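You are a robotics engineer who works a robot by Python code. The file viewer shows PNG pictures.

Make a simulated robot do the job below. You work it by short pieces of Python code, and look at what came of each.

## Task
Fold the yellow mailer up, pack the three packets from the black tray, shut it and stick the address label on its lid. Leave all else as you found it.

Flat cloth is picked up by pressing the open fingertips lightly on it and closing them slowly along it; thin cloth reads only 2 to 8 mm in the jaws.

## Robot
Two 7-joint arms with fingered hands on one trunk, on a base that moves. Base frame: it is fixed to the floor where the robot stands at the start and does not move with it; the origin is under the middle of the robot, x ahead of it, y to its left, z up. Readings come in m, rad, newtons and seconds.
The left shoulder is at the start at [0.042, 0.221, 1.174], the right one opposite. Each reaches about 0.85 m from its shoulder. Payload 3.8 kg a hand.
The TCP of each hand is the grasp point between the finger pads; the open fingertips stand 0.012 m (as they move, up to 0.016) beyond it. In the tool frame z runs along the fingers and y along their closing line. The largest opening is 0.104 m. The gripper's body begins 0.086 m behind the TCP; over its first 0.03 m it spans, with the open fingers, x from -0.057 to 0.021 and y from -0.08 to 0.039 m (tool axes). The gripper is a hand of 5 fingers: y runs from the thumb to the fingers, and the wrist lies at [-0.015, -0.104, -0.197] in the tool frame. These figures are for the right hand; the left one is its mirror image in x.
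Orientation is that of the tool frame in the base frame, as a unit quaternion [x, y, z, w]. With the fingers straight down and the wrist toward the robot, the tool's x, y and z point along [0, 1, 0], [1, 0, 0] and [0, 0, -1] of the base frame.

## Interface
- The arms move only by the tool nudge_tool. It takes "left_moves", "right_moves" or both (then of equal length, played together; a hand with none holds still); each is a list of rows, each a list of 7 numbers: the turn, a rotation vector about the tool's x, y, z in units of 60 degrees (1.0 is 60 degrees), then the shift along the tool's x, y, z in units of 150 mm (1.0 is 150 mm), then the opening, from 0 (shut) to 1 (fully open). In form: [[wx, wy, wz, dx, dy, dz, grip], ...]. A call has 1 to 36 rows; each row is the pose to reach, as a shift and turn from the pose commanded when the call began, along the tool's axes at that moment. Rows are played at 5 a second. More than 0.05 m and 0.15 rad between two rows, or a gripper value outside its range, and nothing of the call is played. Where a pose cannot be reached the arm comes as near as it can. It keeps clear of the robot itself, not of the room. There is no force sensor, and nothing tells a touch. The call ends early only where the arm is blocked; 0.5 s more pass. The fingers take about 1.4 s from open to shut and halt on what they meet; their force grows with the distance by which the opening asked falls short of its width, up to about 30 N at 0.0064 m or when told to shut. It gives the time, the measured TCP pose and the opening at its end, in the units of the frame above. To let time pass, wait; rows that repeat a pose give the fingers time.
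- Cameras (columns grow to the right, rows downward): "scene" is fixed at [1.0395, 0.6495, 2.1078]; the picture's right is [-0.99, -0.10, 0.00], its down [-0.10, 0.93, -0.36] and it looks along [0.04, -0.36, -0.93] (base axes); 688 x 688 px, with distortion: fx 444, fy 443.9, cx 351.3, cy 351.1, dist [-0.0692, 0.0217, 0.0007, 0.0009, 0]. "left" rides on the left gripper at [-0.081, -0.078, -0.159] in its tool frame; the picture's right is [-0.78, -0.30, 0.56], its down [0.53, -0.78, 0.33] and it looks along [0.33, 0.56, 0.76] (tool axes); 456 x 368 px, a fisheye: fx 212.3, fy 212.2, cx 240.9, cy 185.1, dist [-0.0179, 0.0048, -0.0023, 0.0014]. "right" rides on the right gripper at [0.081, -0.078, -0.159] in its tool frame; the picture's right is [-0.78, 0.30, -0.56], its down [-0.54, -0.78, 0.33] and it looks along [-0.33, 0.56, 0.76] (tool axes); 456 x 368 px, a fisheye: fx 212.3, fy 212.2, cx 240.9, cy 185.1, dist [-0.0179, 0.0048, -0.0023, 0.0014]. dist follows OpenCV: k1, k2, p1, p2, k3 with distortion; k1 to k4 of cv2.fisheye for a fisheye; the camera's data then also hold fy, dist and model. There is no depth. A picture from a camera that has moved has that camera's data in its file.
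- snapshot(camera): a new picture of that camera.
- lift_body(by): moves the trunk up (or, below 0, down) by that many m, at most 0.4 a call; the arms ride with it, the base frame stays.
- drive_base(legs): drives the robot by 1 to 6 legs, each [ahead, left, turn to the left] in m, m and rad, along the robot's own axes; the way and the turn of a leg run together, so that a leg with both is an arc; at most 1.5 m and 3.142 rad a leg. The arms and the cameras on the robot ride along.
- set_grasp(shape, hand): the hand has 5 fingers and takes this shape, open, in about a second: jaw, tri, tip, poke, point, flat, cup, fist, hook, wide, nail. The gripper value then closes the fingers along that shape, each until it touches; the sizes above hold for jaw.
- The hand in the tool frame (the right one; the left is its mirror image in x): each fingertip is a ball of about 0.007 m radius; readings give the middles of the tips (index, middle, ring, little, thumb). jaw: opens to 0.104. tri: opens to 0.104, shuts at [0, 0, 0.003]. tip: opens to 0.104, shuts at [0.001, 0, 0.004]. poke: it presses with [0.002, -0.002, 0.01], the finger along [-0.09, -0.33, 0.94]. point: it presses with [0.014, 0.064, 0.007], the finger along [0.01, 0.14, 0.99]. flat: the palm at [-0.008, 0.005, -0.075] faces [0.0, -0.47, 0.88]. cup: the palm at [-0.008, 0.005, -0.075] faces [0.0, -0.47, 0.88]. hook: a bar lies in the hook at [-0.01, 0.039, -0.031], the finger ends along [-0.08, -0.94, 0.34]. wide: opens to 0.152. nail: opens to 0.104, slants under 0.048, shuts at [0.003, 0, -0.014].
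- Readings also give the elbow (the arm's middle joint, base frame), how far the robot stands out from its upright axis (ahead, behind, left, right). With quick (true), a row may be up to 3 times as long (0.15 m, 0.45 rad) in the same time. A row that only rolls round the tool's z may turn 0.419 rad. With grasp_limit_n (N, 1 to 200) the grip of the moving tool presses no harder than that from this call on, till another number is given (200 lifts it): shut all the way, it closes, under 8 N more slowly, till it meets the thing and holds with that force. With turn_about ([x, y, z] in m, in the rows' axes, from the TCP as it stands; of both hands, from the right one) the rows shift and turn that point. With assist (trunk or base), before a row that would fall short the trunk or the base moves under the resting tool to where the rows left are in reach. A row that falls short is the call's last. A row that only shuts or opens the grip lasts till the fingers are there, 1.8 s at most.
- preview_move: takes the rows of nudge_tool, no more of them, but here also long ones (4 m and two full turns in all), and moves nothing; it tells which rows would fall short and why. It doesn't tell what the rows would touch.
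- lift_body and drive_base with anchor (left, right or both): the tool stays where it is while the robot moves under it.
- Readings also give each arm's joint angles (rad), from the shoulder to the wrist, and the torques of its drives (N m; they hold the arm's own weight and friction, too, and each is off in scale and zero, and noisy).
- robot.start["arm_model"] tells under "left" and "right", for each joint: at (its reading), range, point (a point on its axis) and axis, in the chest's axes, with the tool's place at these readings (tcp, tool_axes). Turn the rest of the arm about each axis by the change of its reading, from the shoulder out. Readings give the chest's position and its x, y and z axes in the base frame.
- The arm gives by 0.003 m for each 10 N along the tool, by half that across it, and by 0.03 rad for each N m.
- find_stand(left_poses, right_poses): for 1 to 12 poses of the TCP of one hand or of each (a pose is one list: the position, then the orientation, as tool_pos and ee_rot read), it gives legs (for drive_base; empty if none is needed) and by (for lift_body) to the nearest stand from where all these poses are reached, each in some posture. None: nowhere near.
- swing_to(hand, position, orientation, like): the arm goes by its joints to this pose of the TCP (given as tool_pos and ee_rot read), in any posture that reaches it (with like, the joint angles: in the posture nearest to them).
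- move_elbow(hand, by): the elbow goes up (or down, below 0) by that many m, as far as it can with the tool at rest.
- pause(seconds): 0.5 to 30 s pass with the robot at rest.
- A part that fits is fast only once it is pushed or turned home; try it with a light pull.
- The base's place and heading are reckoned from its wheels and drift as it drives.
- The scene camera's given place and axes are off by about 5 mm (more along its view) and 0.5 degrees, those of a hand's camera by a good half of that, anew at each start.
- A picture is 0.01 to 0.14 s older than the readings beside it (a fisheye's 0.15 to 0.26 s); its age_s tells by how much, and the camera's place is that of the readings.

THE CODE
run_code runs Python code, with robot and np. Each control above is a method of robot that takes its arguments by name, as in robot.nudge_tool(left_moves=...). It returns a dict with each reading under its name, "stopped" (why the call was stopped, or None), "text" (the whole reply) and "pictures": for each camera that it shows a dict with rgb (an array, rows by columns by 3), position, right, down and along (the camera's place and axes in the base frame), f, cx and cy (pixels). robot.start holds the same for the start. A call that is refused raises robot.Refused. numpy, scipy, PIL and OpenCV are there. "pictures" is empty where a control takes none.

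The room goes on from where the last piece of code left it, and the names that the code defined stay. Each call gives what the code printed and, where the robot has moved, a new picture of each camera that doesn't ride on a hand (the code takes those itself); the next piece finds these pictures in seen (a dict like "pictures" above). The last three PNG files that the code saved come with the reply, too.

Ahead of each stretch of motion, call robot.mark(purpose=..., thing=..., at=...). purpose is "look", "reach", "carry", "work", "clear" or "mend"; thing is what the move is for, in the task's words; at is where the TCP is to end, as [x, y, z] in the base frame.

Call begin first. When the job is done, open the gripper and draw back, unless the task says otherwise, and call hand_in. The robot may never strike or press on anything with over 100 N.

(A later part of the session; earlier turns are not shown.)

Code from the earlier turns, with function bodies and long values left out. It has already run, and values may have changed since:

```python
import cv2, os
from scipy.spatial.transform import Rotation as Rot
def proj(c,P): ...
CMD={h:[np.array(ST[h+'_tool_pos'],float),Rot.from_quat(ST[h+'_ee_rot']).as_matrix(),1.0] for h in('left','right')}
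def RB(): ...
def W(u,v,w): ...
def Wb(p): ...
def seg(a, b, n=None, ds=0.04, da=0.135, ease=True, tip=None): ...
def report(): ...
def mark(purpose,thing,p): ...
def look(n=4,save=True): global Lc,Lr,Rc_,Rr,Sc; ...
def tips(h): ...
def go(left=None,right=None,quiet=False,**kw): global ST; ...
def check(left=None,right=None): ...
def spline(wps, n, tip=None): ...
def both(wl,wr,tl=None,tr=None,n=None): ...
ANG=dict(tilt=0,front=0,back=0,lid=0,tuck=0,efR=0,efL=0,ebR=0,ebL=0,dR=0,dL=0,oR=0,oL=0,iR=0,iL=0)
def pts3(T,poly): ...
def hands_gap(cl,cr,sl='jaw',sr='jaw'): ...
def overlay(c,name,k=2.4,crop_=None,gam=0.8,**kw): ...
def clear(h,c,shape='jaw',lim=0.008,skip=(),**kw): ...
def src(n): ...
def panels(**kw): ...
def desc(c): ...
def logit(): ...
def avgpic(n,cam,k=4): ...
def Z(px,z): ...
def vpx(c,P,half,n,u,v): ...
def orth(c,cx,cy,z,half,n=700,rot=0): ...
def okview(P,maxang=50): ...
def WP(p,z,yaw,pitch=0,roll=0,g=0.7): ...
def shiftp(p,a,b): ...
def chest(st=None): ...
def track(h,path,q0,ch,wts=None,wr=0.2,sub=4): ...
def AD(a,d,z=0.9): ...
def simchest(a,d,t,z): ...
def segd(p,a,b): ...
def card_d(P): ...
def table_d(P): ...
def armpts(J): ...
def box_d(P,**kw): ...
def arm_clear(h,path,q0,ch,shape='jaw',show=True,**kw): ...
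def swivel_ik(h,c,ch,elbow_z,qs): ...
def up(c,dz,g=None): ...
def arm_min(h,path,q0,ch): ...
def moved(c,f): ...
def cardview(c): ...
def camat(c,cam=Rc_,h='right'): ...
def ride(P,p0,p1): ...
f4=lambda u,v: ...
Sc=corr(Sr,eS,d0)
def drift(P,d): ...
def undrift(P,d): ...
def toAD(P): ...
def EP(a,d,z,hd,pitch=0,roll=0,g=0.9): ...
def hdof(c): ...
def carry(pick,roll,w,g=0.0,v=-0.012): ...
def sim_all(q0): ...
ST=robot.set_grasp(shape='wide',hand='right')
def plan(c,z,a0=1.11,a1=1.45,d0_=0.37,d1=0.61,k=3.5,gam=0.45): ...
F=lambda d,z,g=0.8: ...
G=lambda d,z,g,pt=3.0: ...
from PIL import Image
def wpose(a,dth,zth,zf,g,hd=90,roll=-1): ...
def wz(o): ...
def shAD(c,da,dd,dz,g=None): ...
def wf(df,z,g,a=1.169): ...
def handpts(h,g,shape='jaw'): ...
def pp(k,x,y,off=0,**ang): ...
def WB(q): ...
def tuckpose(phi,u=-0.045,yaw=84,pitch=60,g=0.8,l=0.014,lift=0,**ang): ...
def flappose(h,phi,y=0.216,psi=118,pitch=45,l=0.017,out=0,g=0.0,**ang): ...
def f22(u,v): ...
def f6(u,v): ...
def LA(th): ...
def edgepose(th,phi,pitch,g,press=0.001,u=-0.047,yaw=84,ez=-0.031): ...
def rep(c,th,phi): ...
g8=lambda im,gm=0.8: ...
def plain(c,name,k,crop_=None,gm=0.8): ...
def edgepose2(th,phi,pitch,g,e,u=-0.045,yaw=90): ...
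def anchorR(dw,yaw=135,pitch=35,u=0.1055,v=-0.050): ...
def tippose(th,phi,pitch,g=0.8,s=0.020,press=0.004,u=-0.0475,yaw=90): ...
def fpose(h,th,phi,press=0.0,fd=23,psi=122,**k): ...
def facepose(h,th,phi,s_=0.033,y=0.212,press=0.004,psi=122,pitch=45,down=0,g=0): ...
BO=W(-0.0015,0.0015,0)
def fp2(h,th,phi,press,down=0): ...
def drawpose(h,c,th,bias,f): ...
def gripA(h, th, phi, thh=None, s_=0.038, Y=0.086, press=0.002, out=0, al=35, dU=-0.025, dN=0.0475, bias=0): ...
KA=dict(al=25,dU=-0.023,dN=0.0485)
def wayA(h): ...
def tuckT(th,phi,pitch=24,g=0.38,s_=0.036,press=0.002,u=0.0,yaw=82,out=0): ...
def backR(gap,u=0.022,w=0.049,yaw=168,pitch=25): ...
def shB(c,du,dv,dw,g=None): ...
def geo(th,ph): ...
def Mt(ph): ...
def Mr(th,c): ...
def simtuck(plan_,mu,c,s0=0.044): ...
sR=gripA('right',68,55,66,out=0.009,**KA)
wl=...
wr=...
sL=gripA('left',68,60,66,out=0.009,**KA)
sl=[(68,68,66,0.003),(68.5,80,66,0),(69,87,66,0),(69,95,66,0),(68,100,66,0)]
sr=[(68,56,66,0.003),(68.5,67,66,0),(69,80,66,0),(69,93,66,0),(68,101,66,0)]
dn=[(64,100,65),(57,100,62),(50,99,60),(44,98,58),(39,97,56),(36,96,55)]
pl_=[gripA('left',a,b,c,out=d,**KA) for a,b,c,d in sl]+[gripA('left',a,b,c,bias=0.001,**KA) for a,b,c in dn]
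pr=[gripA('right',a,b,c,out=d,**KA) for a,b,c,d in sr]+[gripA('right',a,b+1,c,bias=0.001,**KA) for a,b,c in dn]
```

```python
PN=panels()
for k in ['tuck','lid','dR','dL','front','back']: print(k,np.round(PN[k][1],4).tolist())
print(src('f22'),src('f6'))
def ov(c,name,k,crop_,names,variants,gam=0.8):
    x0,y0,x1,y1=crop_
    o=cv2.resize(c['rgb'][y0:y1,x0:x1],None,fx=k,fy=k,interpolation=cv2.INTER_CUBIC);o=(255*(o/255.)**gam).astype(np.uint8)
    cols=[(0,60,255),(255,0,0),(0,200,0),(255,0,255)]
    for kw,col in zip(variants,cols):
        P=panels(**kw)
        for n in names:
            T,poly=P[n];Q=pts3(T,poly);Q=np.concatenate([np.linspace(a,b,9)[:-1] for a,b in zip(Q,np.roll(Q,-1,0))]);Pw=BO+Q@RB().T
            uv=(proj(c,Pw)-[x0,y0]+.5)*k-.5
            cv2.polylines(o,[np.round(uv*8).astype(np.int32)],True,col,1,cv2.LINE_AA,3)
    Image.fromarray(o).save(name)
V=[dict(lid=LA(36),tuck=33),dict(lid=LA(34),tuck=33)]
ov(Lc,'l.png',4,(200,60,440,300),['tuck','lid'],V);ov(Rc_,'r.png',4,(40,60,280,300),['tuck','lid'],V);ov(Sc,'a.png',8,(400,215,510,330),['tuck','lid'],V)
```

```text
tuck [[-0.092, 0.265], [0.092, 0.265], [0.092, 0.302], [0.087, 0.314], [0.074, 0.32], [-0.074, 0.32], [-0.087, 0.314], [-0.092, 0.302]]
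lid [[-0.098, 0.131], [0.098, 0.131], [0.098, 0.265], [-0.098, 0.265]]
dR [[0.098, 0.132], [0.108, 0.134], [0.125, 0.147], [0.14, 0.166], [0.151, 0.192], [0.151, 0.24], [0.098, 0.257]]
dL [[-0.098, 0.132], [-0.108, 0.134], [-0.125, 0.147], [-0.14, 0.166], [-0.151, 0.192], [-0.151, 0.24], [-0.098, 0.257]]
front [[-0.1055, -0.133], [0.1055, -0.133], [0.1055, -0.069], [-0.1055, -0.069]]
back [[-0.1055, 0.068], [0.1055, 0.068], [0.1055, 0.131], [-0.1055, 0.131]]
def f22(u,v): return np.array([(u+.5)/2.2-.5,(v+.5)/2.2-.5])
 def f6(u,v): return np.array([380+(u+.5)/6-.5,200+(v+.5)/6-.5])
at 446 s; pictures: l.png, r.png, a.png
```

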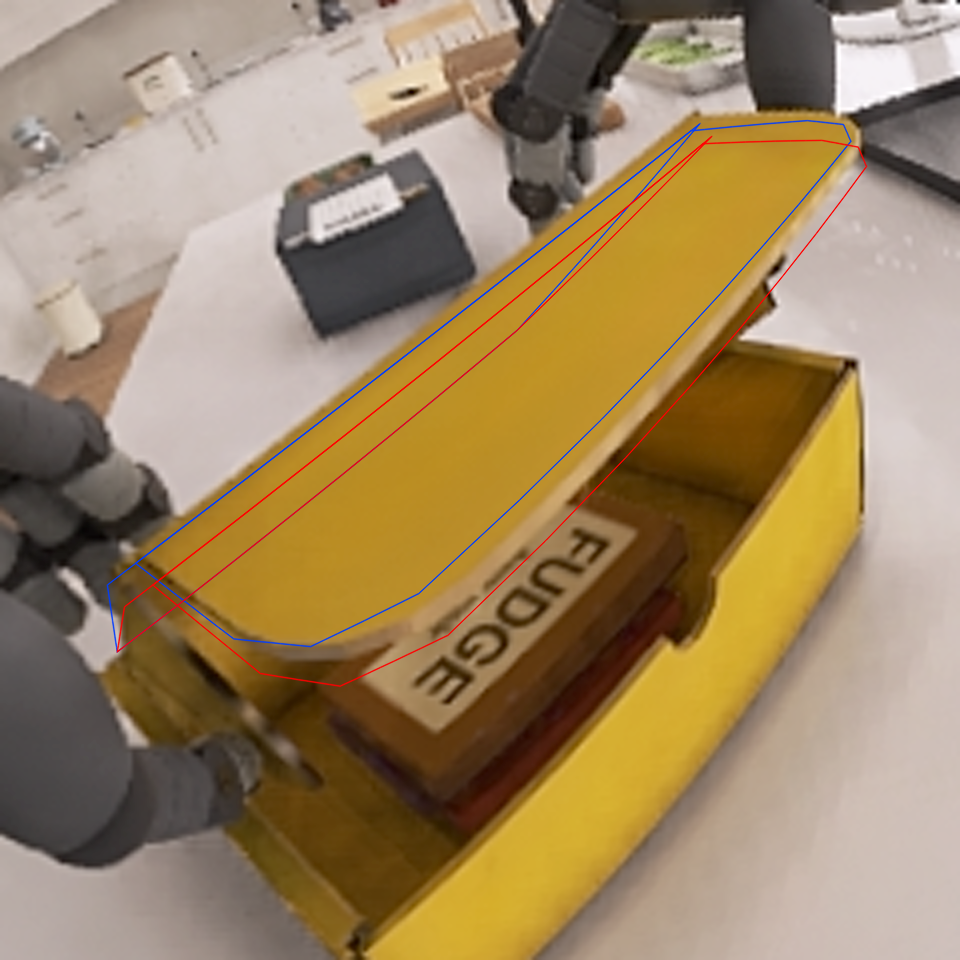

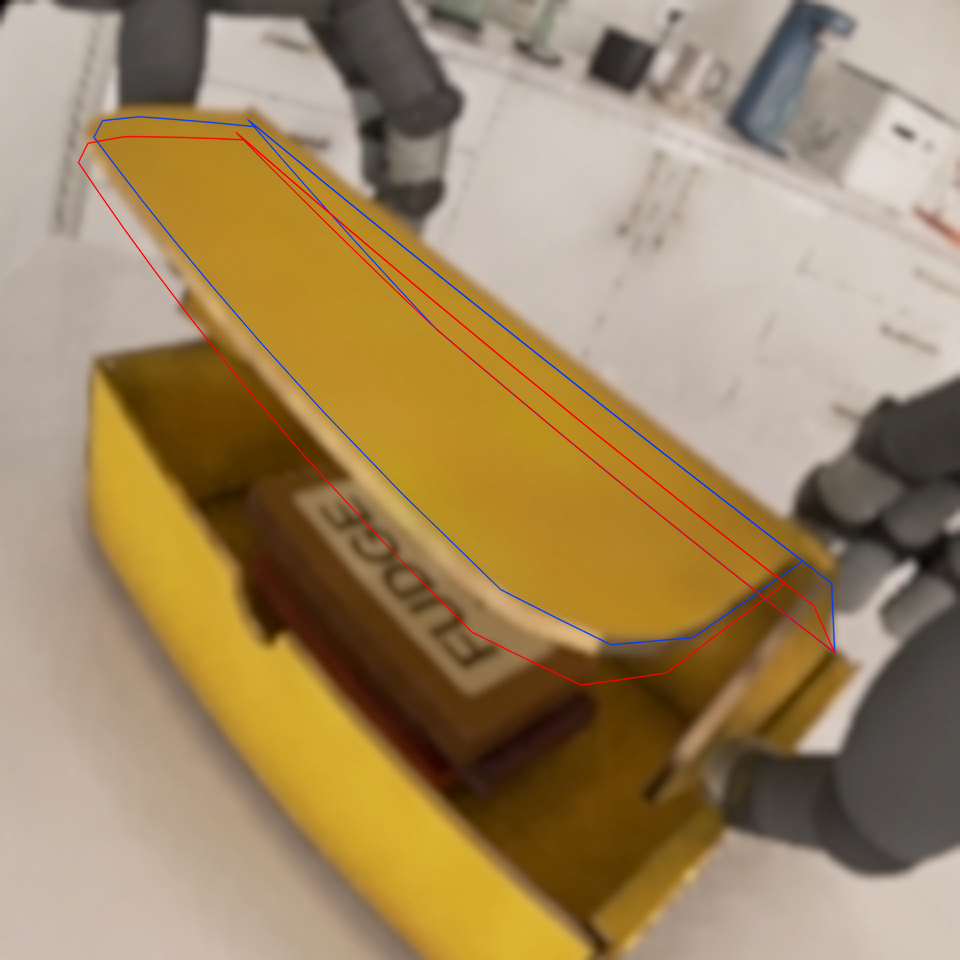

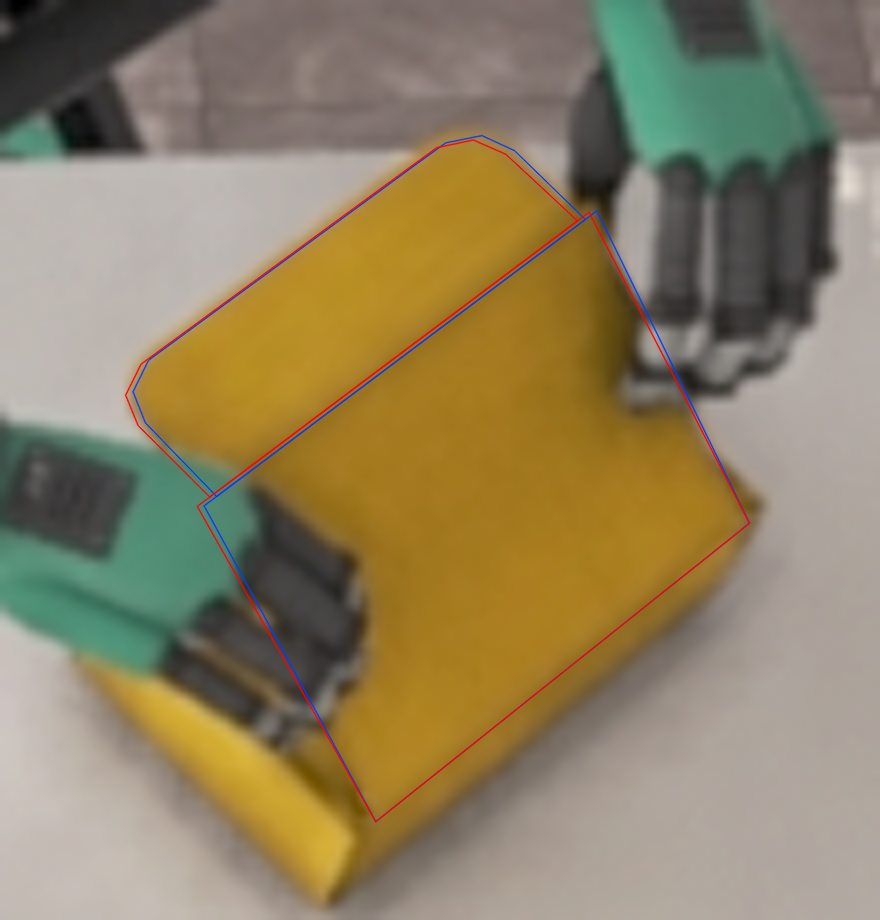

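```python
ANG.update(lid=LA(36.3),tuck=35.5,dL=91,dR=91)
cl=CMD['left'];cr=CMD['right']
for h in('left','right'):
    print(h,Wb(tips(h)) if True else '')
    print(clear(h,CMD[h],lim=0.012))
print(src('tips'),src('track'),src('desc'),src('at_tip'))
for th,ph,pt in[(36.3,35.5,30),(37,55,30),(34,66,28),(32,80,26),(31,93,24),(30,104,22)]:
    c=tuckT(th,ph,pitch=pt,s_=0.047,yaw=72,u=-0.002)
    print(th,ph,Wb(c[0]),clear('left',c,lim=0.03,lid=LA(th),tuck=ph),hands_gap(c,cr))
```

```text
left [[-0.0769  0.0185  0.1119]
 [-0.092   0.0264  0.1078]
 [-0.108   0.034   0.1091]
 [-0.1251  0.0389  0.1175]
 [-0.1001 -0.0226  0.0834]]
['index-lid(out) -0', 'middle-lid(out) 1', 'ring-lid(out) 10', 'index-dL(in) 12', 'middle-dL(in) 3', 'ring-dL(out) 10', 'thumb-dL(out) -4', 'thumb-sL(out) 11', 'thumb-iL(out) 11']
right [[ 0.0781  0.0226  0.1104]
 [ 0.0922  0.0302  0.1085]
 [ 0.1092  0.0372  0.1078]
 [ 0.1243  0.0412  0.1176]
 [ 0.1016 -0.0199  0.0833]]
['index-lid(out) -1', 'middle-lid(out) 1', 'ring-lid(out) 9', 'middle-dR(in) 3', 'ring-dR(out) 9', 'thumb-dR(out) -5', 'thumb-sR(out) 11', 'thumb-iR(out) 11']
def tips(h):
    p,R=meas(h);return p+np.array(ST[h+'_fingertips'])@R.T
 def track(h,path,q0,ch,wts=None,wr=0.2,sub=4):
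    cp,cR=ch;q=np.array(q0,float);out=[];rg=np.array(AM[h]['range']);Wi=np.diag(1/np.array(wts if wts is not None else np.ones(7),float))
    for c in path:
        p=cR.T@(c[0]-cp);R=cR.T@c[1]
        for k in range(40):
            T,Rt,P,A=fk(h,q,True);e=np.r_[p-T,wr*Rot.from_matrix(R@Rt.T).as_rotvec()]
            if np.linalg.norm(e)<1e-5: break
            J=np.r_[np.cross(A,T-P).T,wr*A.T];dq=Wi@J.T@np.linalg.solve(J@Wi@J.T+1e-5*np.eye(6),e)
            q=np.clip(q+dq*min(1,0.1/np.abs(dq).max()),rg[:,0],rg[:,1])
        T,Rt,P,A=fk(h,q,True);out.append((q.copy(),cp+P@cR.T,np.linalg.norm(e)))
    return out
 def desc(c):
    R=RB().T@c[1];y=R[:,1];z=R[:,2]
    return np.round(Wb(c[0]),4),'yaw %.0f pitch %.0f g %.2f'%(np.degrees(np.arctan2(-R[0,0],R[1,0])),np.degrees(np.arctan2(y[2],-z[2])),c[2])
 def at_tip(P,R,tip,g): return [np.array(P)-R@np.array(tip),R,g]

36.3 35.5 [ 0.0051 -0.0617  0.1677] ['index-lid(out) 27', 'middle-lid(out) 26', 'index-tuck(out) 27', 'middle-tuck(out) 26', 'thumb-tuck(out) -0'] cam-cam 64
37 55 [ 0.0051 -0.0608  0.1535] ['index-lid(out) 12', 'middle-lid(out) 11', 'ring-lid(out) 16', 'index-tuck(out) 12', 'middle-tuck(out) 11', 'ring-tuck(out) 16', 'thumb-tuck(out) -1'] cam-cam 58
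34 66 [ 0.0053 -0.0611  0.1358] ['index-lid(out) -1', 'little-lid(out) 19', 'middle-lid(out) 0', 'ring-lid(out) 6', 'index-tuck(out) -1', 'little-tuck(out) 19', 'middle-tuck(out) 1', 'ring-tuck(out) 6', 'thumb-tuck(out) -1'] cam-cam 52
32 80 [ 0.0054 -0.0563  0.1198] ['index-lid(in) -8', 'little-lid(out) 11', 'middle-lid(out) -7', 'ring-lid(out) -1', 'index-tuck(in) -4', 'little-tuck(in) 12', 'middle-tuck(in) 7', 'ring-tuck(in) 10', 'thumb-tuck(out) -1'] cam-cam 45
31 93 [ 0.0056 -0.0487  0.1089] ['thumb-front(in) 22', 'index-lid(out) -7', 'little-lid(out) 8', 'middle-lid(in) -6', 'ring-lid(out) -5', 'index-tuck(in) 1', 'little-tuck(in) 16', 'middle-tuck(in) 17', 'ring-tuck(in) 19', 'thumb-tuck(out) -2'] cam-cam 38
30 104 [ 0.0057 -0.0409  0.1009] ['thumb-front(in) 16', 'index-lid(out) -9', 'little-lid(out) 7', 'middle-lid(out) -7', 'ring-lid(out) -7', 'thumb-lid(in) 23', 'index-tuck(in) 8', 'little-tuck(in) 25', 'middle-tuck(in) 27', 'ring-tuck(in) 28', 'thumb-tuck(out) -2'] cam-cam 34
at 446 s; pictures: none, as the robot has not moved
```

```python
KT=dict(pitch=30,g=0.5,yaw=72,u=-0.002)
crS=shB(cr,0.007,0,-0.0005)
for th,ph,s_ in[(36.3,35.5,.047),(37,55,.047),(34,66,.047),(32,80,.047),(31,93,.046),(30,104,.045),(27,102,.043),(24,100,.04)]:
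    c=tuckT(th,ph,s_=s_,**KT)
    print(th,ph,Wb(c[0]),clear('left',c,lim=0.02,lid=LA(th),tuck=ph),hands_gap(c,crS))
hov=tuckT(36.3,35.5,s_=0.047,out=0.009,**KT)
print(desc(cl),desc(hov))
from scipy.spatial.transform import Slerp
def mixR(a,b,t): return a[1]@Rot.from_rotvec(Rot.from_matrix(a[1].T@b[1]).as_rotvec()*t).as_matrix()
w1=shB(cl,-0.007,0,-0.0005)
w2=shB(cl,-0.022,0.003,0.018)
w3=[W(-0.125,-0.012,0.165),mixR(cl,hov,0.25),0.44]
w4=[W(-0.075,-0.040,0.198),mixR(cl,hov,0.7),0.5]
w5=shB(hov,-0.012,0,0.012)
pl=seg(cl,w1,2)+spline([w1,w2,w3,w4,w5,hov],None)
for c in pl: print(np.round(Wb(c[0]),3),clear('left',c,lim=0.015,skip=('sL','iL','oL')),hands_gap(c,crS))
arm_clear('left',pl,ST['left_joint angles'],chest())
print(check(pl,seg(cr,crS,2)))
```

```text
36.3 35.5 [ 0.0068 -0.0566  0.1708] ['thumb-tuck(out) -0'] cam-cam 67
37 55 [ 0.0068 -0.0557  0.1566] ['index-lid(out) 19', 'middle-lid(out) 20', 'index-tuck(out) 19', 'middle-tuck(out) 20', 'thumb-tuck(out) -1'] cam-cam 61
34 66 [ 0.0068 -0.0565  0.1398] ['index-lid(out) 10', 'middle-lid(out) 12', 'ring-lid(out) 18', 'index-tuck(out) 10', 'middle-tuck(out) 13', 'ring-tuck(out) 19', 'thumb-tuck(out) -1'] cam-cam 56
32 80 [ 0.0068 -0.0522  0.1245] ['index-lid(out) 4', 'middle-lid(out) 6', 'ring-lid(out) 12', 'index-tuck(in) 8', 'middle-tuck(in) 14', 'ring-tuck(in) 19', 'thumb-tuck(out) -1'] cam-cam 52
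31 93 [ 0.0068 -0.0446  0.1154] ['index-lid(out) 2', 'middle-lid(out) 4', 'ring-lid(out) 10', 'index-tuck(in) 11', 'thumb-tuck(out) -1'] cam-cam 49
30 104 [ 0.0068 -0.0372  0.1093] ['thumb-front(in) 18', 'index-lid(out) 2', 'middle-lid(out) 4', 'ring-lid(out) 10', 'index-tuck(in) 16', 'thumb-tuck(out) -2'] cam-cam 47
27 102 [ 0.0068 -0.0393  0.1048] ['thumb-front(in) 13', 'index-lid(out) 3', 'middle-lid(out) 4', 'ring-lid(out) 10', 'index-tuck(in) 18', 'thumb-tuck(out) -2'] cam-cam 49
24 100 [ 0.0068 -0.0409  0.101 ] ['thumb-front(in) 9', 'index-lid(out) 4', 'middle-lid(out) 5', 'ring-lid(out) 11', 'thumb-tuck(out) -2'] cam-cam 50
(array([-0.0937,  0.0001,  0.0995]), 'yaw 61 pitch 31 g 0.38') (array([ 0.0068, -0.0565,  0.1798]), 'yaw 72 pitch 30 g 0.50')
[-0.097  0.     0.099] ['index-lid(out) -1', 'middle-lid(out) 1', 'ring-lid(out) 12', 'index-dL(in) 9', 'middle-dL(in) 1', 'ring-dL(out) 12', 'thumb-dL(out) -0'] index-index 152
[-0.101  0.     0.099] ['index-lid(out) -1', 'middle-lid(out) 1', 'ring-lid(out) 14', 'index-dL(in) 6', 'middle-dL(out) 1', 'ring-dL(out) 14', 'thumb-dL(out) 3'] index-index 155
[-0.115  0.004  0.115] ['index-lid(out) 14', 'index-dL(out) 14'] index-index 170
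[-0.124 -0.008  0.151] [] index-index 186
[-0.111 -0.021  0.183] [] index-index 183
[-0.079 -0.038  0.198] [] index-index 158
[-0.042 -0.05   0.197] [] index-index 124
[-0.004 -0.057  0.191] [] cam-cam 86
[ 0.007 -0.056  0.18 ] ['thumb-tuck(out) 9'] cam-cam 72
{'arm-table': '151 wrist@0', 'arm-card': '492 wrist@8', 'hand-card': '430 cam@8', 'arm-box': '101 wrist@0', 'hand-box': '-0 index@1'} Jmargin 0.28 J6@7 err 0.0000 elbow end [ 0.6  -0.13  1.1 ] q [ 1.56 -0.09 -1.3   1.8   0.28 -1.71  1.29]
True
at 446 s; pictures: scene
```

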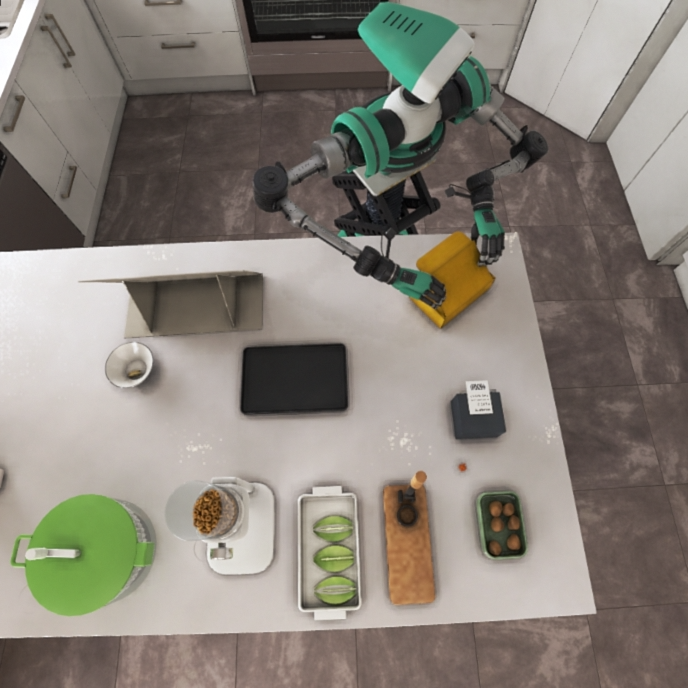

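```python
crS=shB(cr,0.007,0,-0.001)
mark('reach','tuck flap of the mailer',hov[0])
go(pl,seg(cr,crS,2))
look(4,False)
overlay(Lc,'l.png',2.2,None);overlay(Rc_,'r.png',2.2,None);overlay(Sc,'a.png',6,(380,200,560,340))
print(Wb(tips('left')),Wb(tips('right')))
```

```text
t 449.0
left box [ 0.0063 -0.0562  0.1802] err [-0.0004  0.0002  0.0004] rot [-0.0015 -0.0057 -0.0012] w 0.0515 q [1.641, -0.066, -1.351, 1.808, 0.36, -1.686, 1.367] tq [11.47, -0.24, 7.93, 0.98, -1.11, 0.17, -0.03]
right box [0.1005 0.0008 0.0985] err [0.0005 0.0007 0.0001] rot [-0.0024  0.0004  0.0004] w 0.0402 q [0.688, 1.696, -0.686, 2.009, 2.459, -0.33, -0.726] tq [6.67, 7.96, 7.12, 0.08, 0.12, 0.21, -0.06]
[[ 0.0222 -0.0293  0.1929]
 [ 0.0045 -0.0234  0.1932]
 [-0.0113 -0.02    0.1966]
 [-0.0271 -0.0201  0.2084]
 [-0.0021 -0.0836  0.1609]] [[ 0.0843  0.0222  0.1108]
 [ 0.099   0.0292  0.1072]
 [ 0.116   0.0363  0.1065]
 [ 0.1311  0.0402  0.1163]
 [ 0.109  -0.0205  0.0818]]
at 449 s; pictures: scene, l.png, r.png, a.png
```

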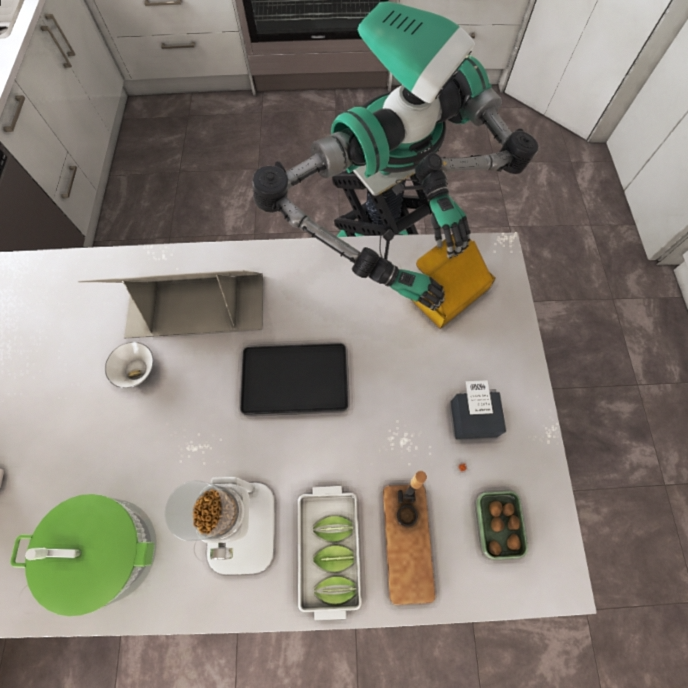

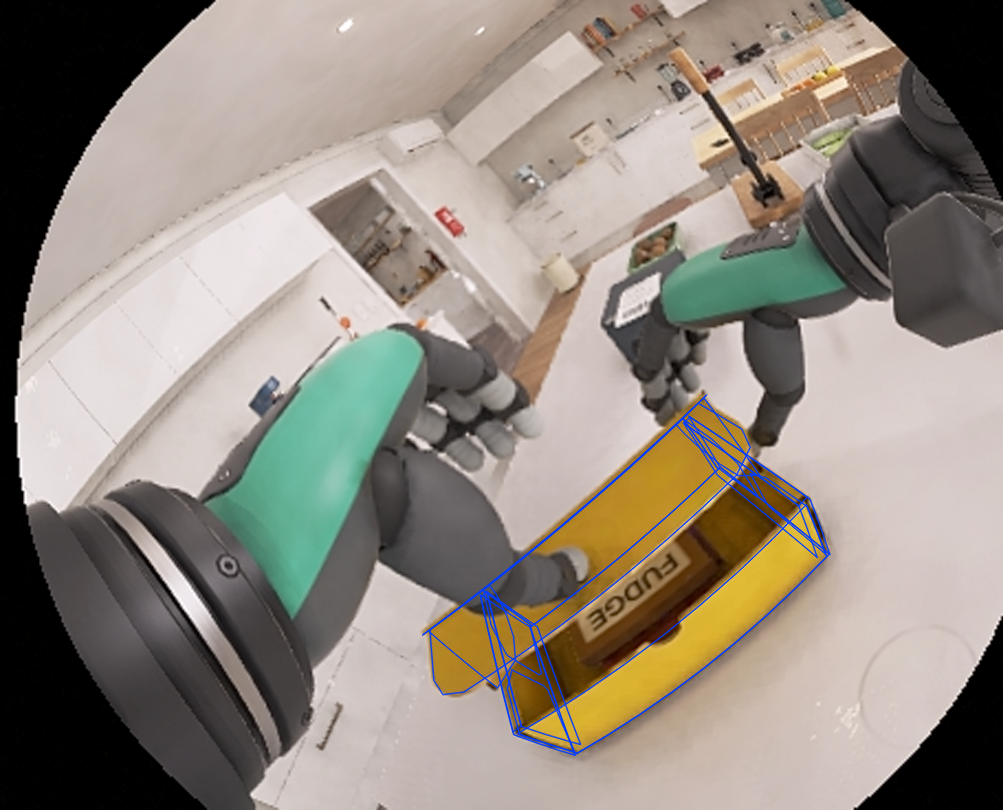

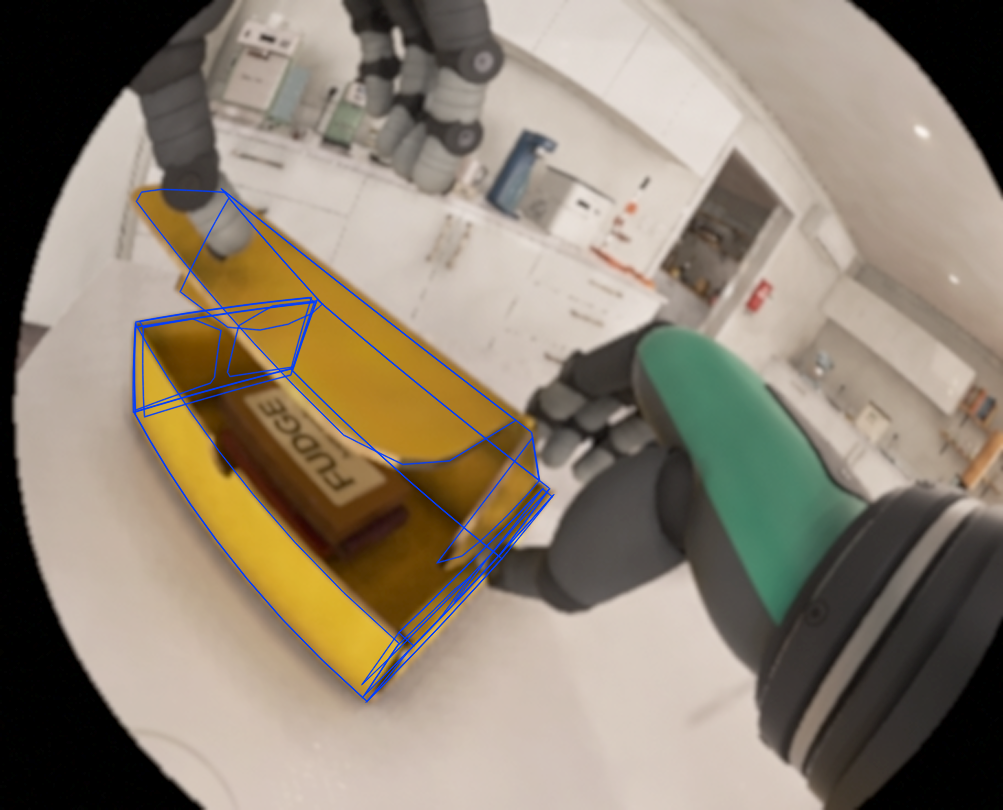

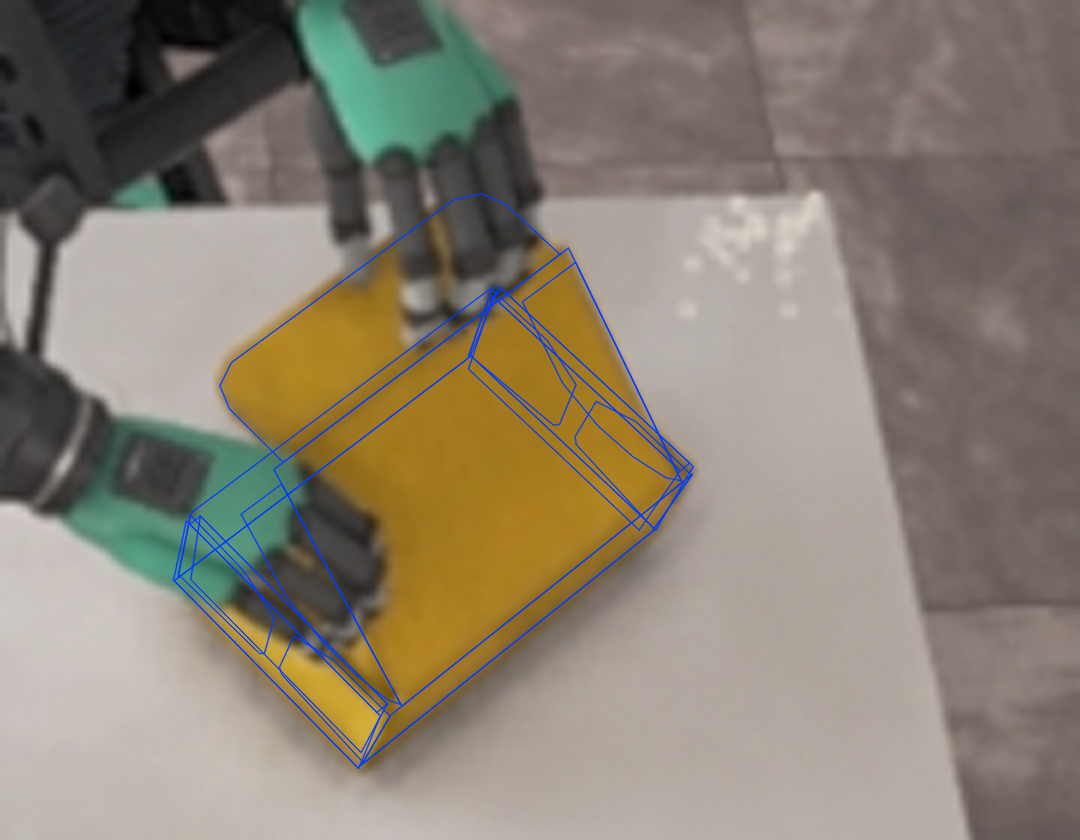

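```python
p1=[tuckT(36.3,35.5,s_=0.047,out=0.001,**KT)]+[tuckT(36.4,ph,s_=0.047,**KT) for ph in(42,49,53)]
print(check(p1))
mark('work','tuck flap of the mailer',p1[-1][0])
go(p1)
look(4,False)
V=[dict(lid=LA(36.4),tuck=53),dict(lid=LA(34),tuck=47)]
ov(Lc,'l.png',4,(170,140,410,360),['tuck','lid','front'],V);ov(Rc_,'r.png',4,(40,60,280,330),['tuck','lid','front'],V);overlay(Sc,'a.png',6,(380,200,560,340),**V[0])
print(Wb(tips('left')),Wb(tips('right')))
```

```text
True
t 450.1
left box [ 0.0075 -0.0565  0.1585] err [0.0007 0.0002 0.0019] rot [-0.0022 -0.0031 -0.0006] w 0.0519 q [1.73, -0.042, -1.466, 1.819, 0.433, -1.635, 1.494] tq [11.68, 1.49, 7.19, -0.26, -0.87, -0.11, -0.02]
right box [0.1005 0.0003 0.0981] err [ 0.0004  0.0002 -0.0003] rot [-0.0024  0.0004  0.0004] w 0.0386 q [0.691, 1.702, -0.682, 2.012, 2.461, -0.332, -0.724] tq [8.61, 8.87, 7.76, -0.2, 0.36, 0.54, -0.05]
[[ 0.0234 -0.0295  0.1712]
 [ 0.0056 -0.0236  0.1715]
 [-0.0101 -0.0202  0.1749]
 [-0.0259 -0.0204  0.1867]
 [-0.001  -0.0838  0.1393]] [[ 0.0848  0.0193  0.1086]
 [ 0.099   0.0287  0.1068]
 [ 0.116   0.0358  0.1061]
 [ 0.1311  0.0397  0.1159]
 [ 0.1089 -0.021   0.0814]]
at 450 s; pictures: scene, l.png, r.png, a.png
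```

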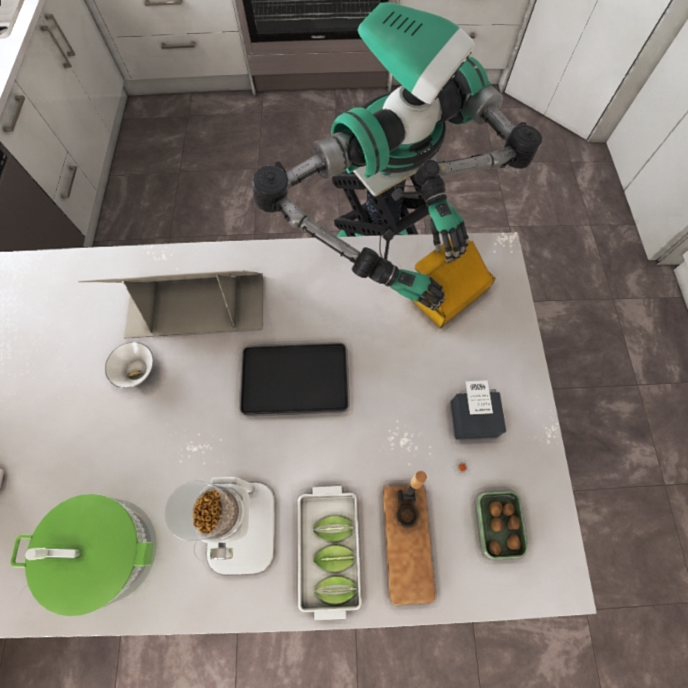

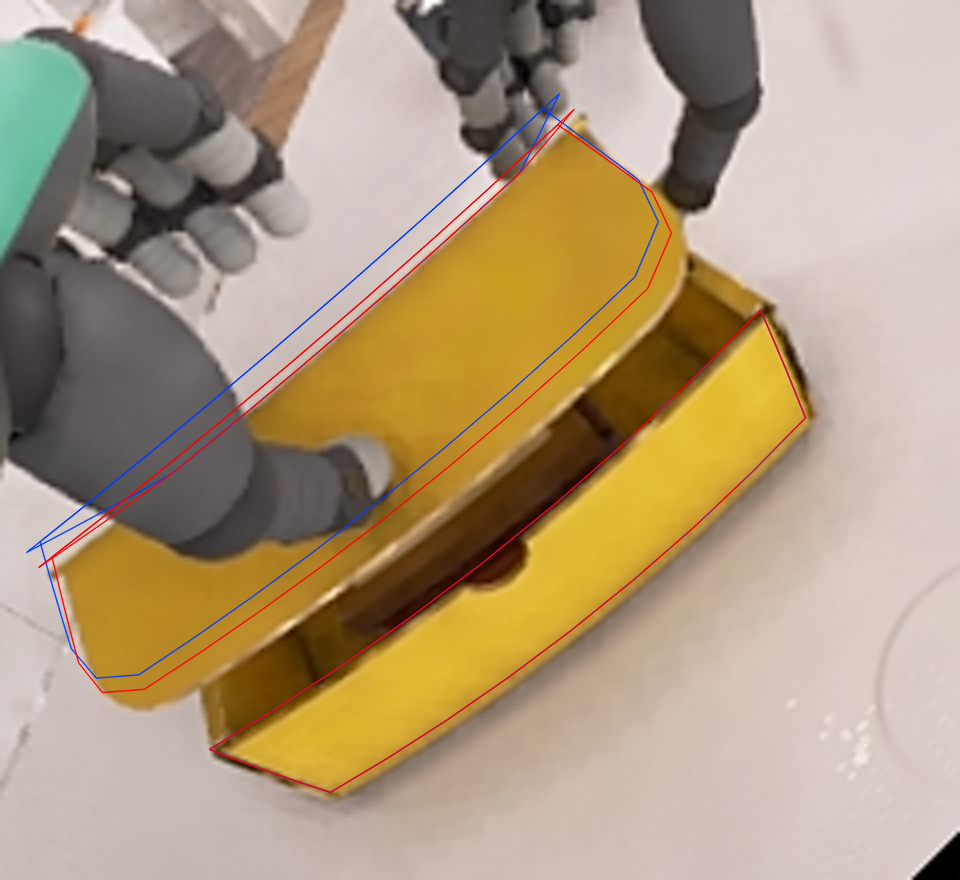

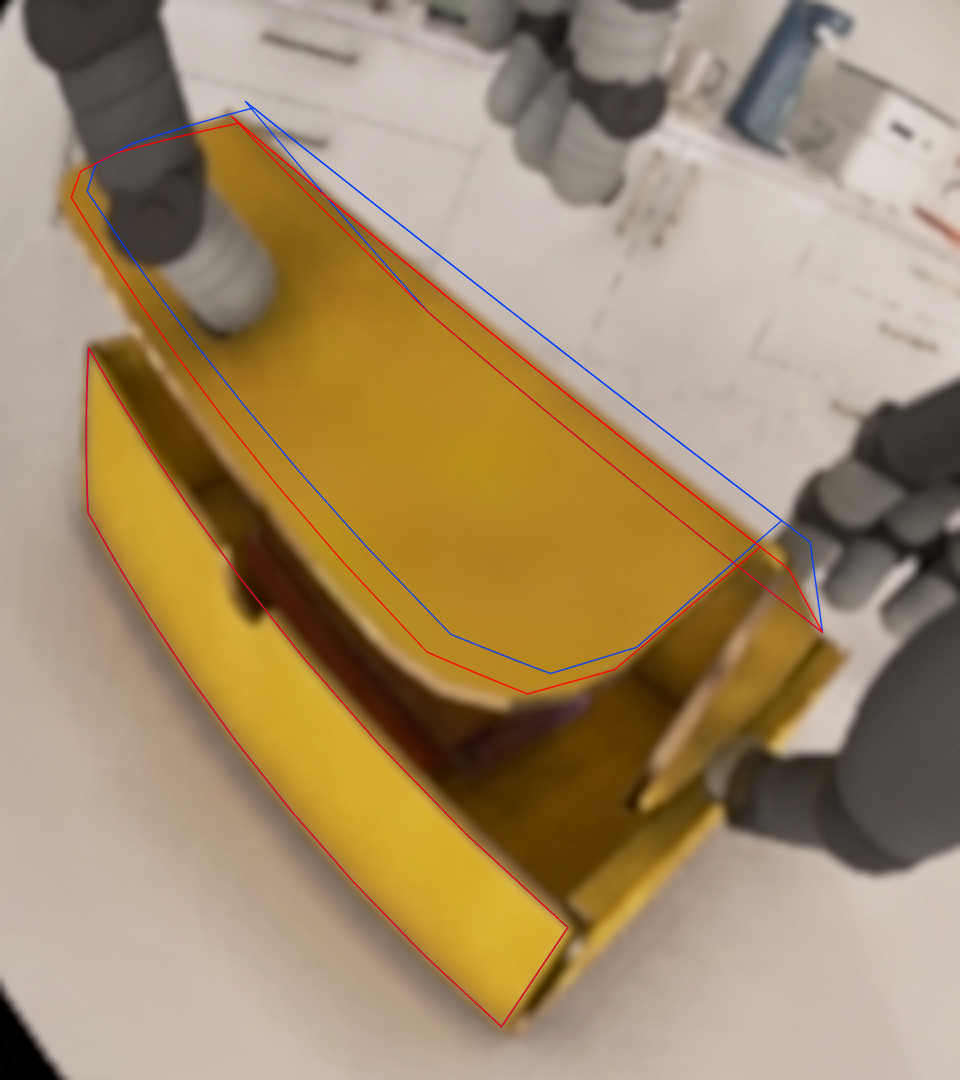

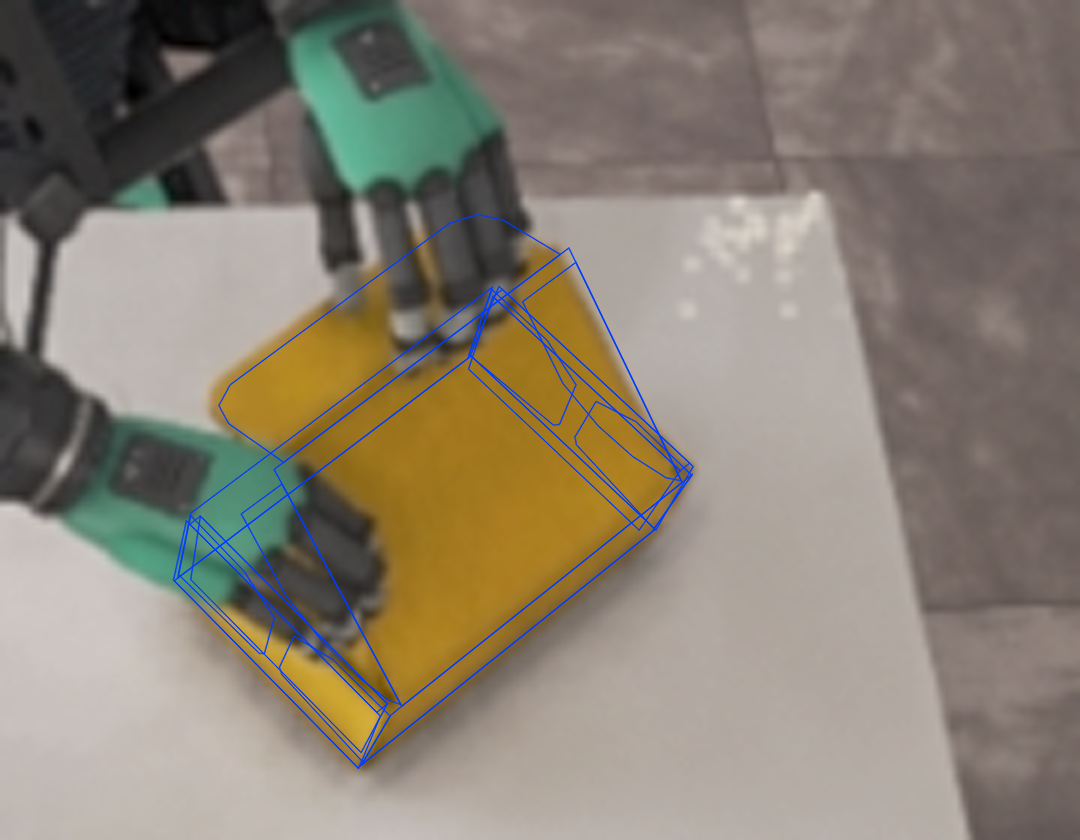

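```python
V=[dict(lid=LA(33),tuck=45),dict(lid=LA(32),tuck=43)]
ov(Lc,'l.png',4,(170,140,410,360),['tuck'],V);ov(Rc_,'r.png',4,(40,60,280,330),['tuck'],V);ov(Sc,'a.png',8,(400,215,510,330),['tuck','lid'],V)
ANG.update(lid=LA(33),tuck=45)
def thumbstate(**a):
    P=Wb(tips('left'))[4];T=panels(**a)['tuck'][0];q=(P-T[:3,3])@T[:3,:3];return np.round([q[0],q[1]-0.265,q[2]],4)
for v in V: print(v,thumbstate(**v))
for g in(0.3,0.5,0.8,1.0):
    nm,P,r=handpts('left',g);print(g,np.round(P[nm=='thumb'][::3],3).tolist(),np.round(r[nm=='thumb'][::3],4))
an=backR(0.002);print(desc(an),clear('right',an,lim=0.02))
cr=CMD['right']
a1=[W(0.125,0.02,0.118),mixR(cr,an,0.12),0.22]
a2=[W(0.125,0.085,0.100),mixR(cr,an,0.5),0.1]
a3=[W(0.085,0.108,0.078),mixR(cr,an,0.8),0.03]
a4=[W(0.04,0.102,0.057),an[1],0]
pr=spline([cr,a1,a2,a3,a4,an],None)
for c in pr: print(np.round(Wb(c[0]),3),clear('right',c,lim=0.015),hands_gap(CMD['left'],c))
arm_clear('right',pr,ST['right_joint angles'],chest())
print(check(None,pr))
```

```text
{'lid': 60.0, 'tuck': 45} [-0.001   0.0413 -0.0106]
{'lid': 61.0, 'tuck': 43} [-0.001   0.0399 -0.0116]
0.3 [[-0.005, -0.026, -0.094], [-0.004, -0.025, -0.078], [-0.003, -0.025, -0.061], [-0.002, -0.025, -0.05], [-0.001, -0.025, -0.034], [-0.0, -0.025, -0.017], [-0.0, -0.024, -0.007]] [0.017  0.0151 0.0132 0.012  0.0105 0.009  0.0082]
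0.5 [[-0.005, -0.026, -0.094], [-0.004, -0.027, -0.078], [-0.003, -0.029, -0.061], [-0.002, -0.03, -0.05], [-0.001, -0.032, -0.034], [-0.0, -0.034, -0.018], [-0.0, -0.034, -0.007]] [0.017  0.0151 0.0132 0.012  0.0105 0.009  0.0082]
0.8 [[-0.005, -0.026, -0.094], [-0.004, -0.029, -0.08], [-0.003, -0.033, -0.065], [-0.002, -0.037, -0.05], [-0.001, -0.04, -0.039], [-0.0, -0.044, -0.023], [-0.0, -0.047, -0.013], [-0.0, -0.049, 0.003]] [0.017  0.0153 0.0137 0.012  0.011  0.0095 0.0086 0.0075]
1.0 [[-0.005, -0.026, -0.094], [-0.004, -0.031, -0.08], [-0.003, -0.036, -0.065], [-0.002, -0.042, -0.05], [-0.001, -0.046, -0.039], [-0.0, -0.052, -0.023], [-0.0, -0.055, -0.013], [-0.0, -0.06, 0.003]] [0.017  0.0153 0.0137 0.012  0.011  0.0095 0.0086 0.0075]
(array([0.022 , 0.0888, 0.049 ]), 'yaw 168 pitch 25 g 0.00') ['index-back(out) 2', 'thumb-back(out) 3', 'index-lid(out) 2', 'thumb-lid(out) 3']
[0.115 0.011 0.112] [] cam-cam 82
[0.132 0.032 0.117] [] index-index 108
[0.135 0.059 0.11 ] [] index-index 125
[0.127 0.082 0.102] [] index-index 134
[0.112 0.095 0.093] [] index-index 133
[0.093 0.105 0.082] [] index-palm 128
[0.067 0.11  0.069] [] index-palm 120
[0.034 0.098 0.054] ['index-back(out) 12', 'thumb-back(out) 13', 'index-lid(out) 12', 'thumb-lid(out) 13'] middle-palm 100
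[0.022 0.089 0.049] ['index-back(out) 2', 'thumb-back(out) 3', 'index-lid(out) 2', 'thumb-lid(out) 3'] middle-palm 88
{'arm-table': '78 elbow@8', 'arm-card': '111 elbow@2', 'hand-card': '253 cuff@1', 'arm-box': '65 fore@8', 'hand-box': '3 index@8'} Jmargin 0.41 J5@0 err 0.0000 elbow end [1.11 0.13 1.04] q [ 1.2   0.74 -0.76  1.06  2.06 -1.42 -1.29]
True
at 450 s; pictures: scene, l.png, r.png, a.png
```

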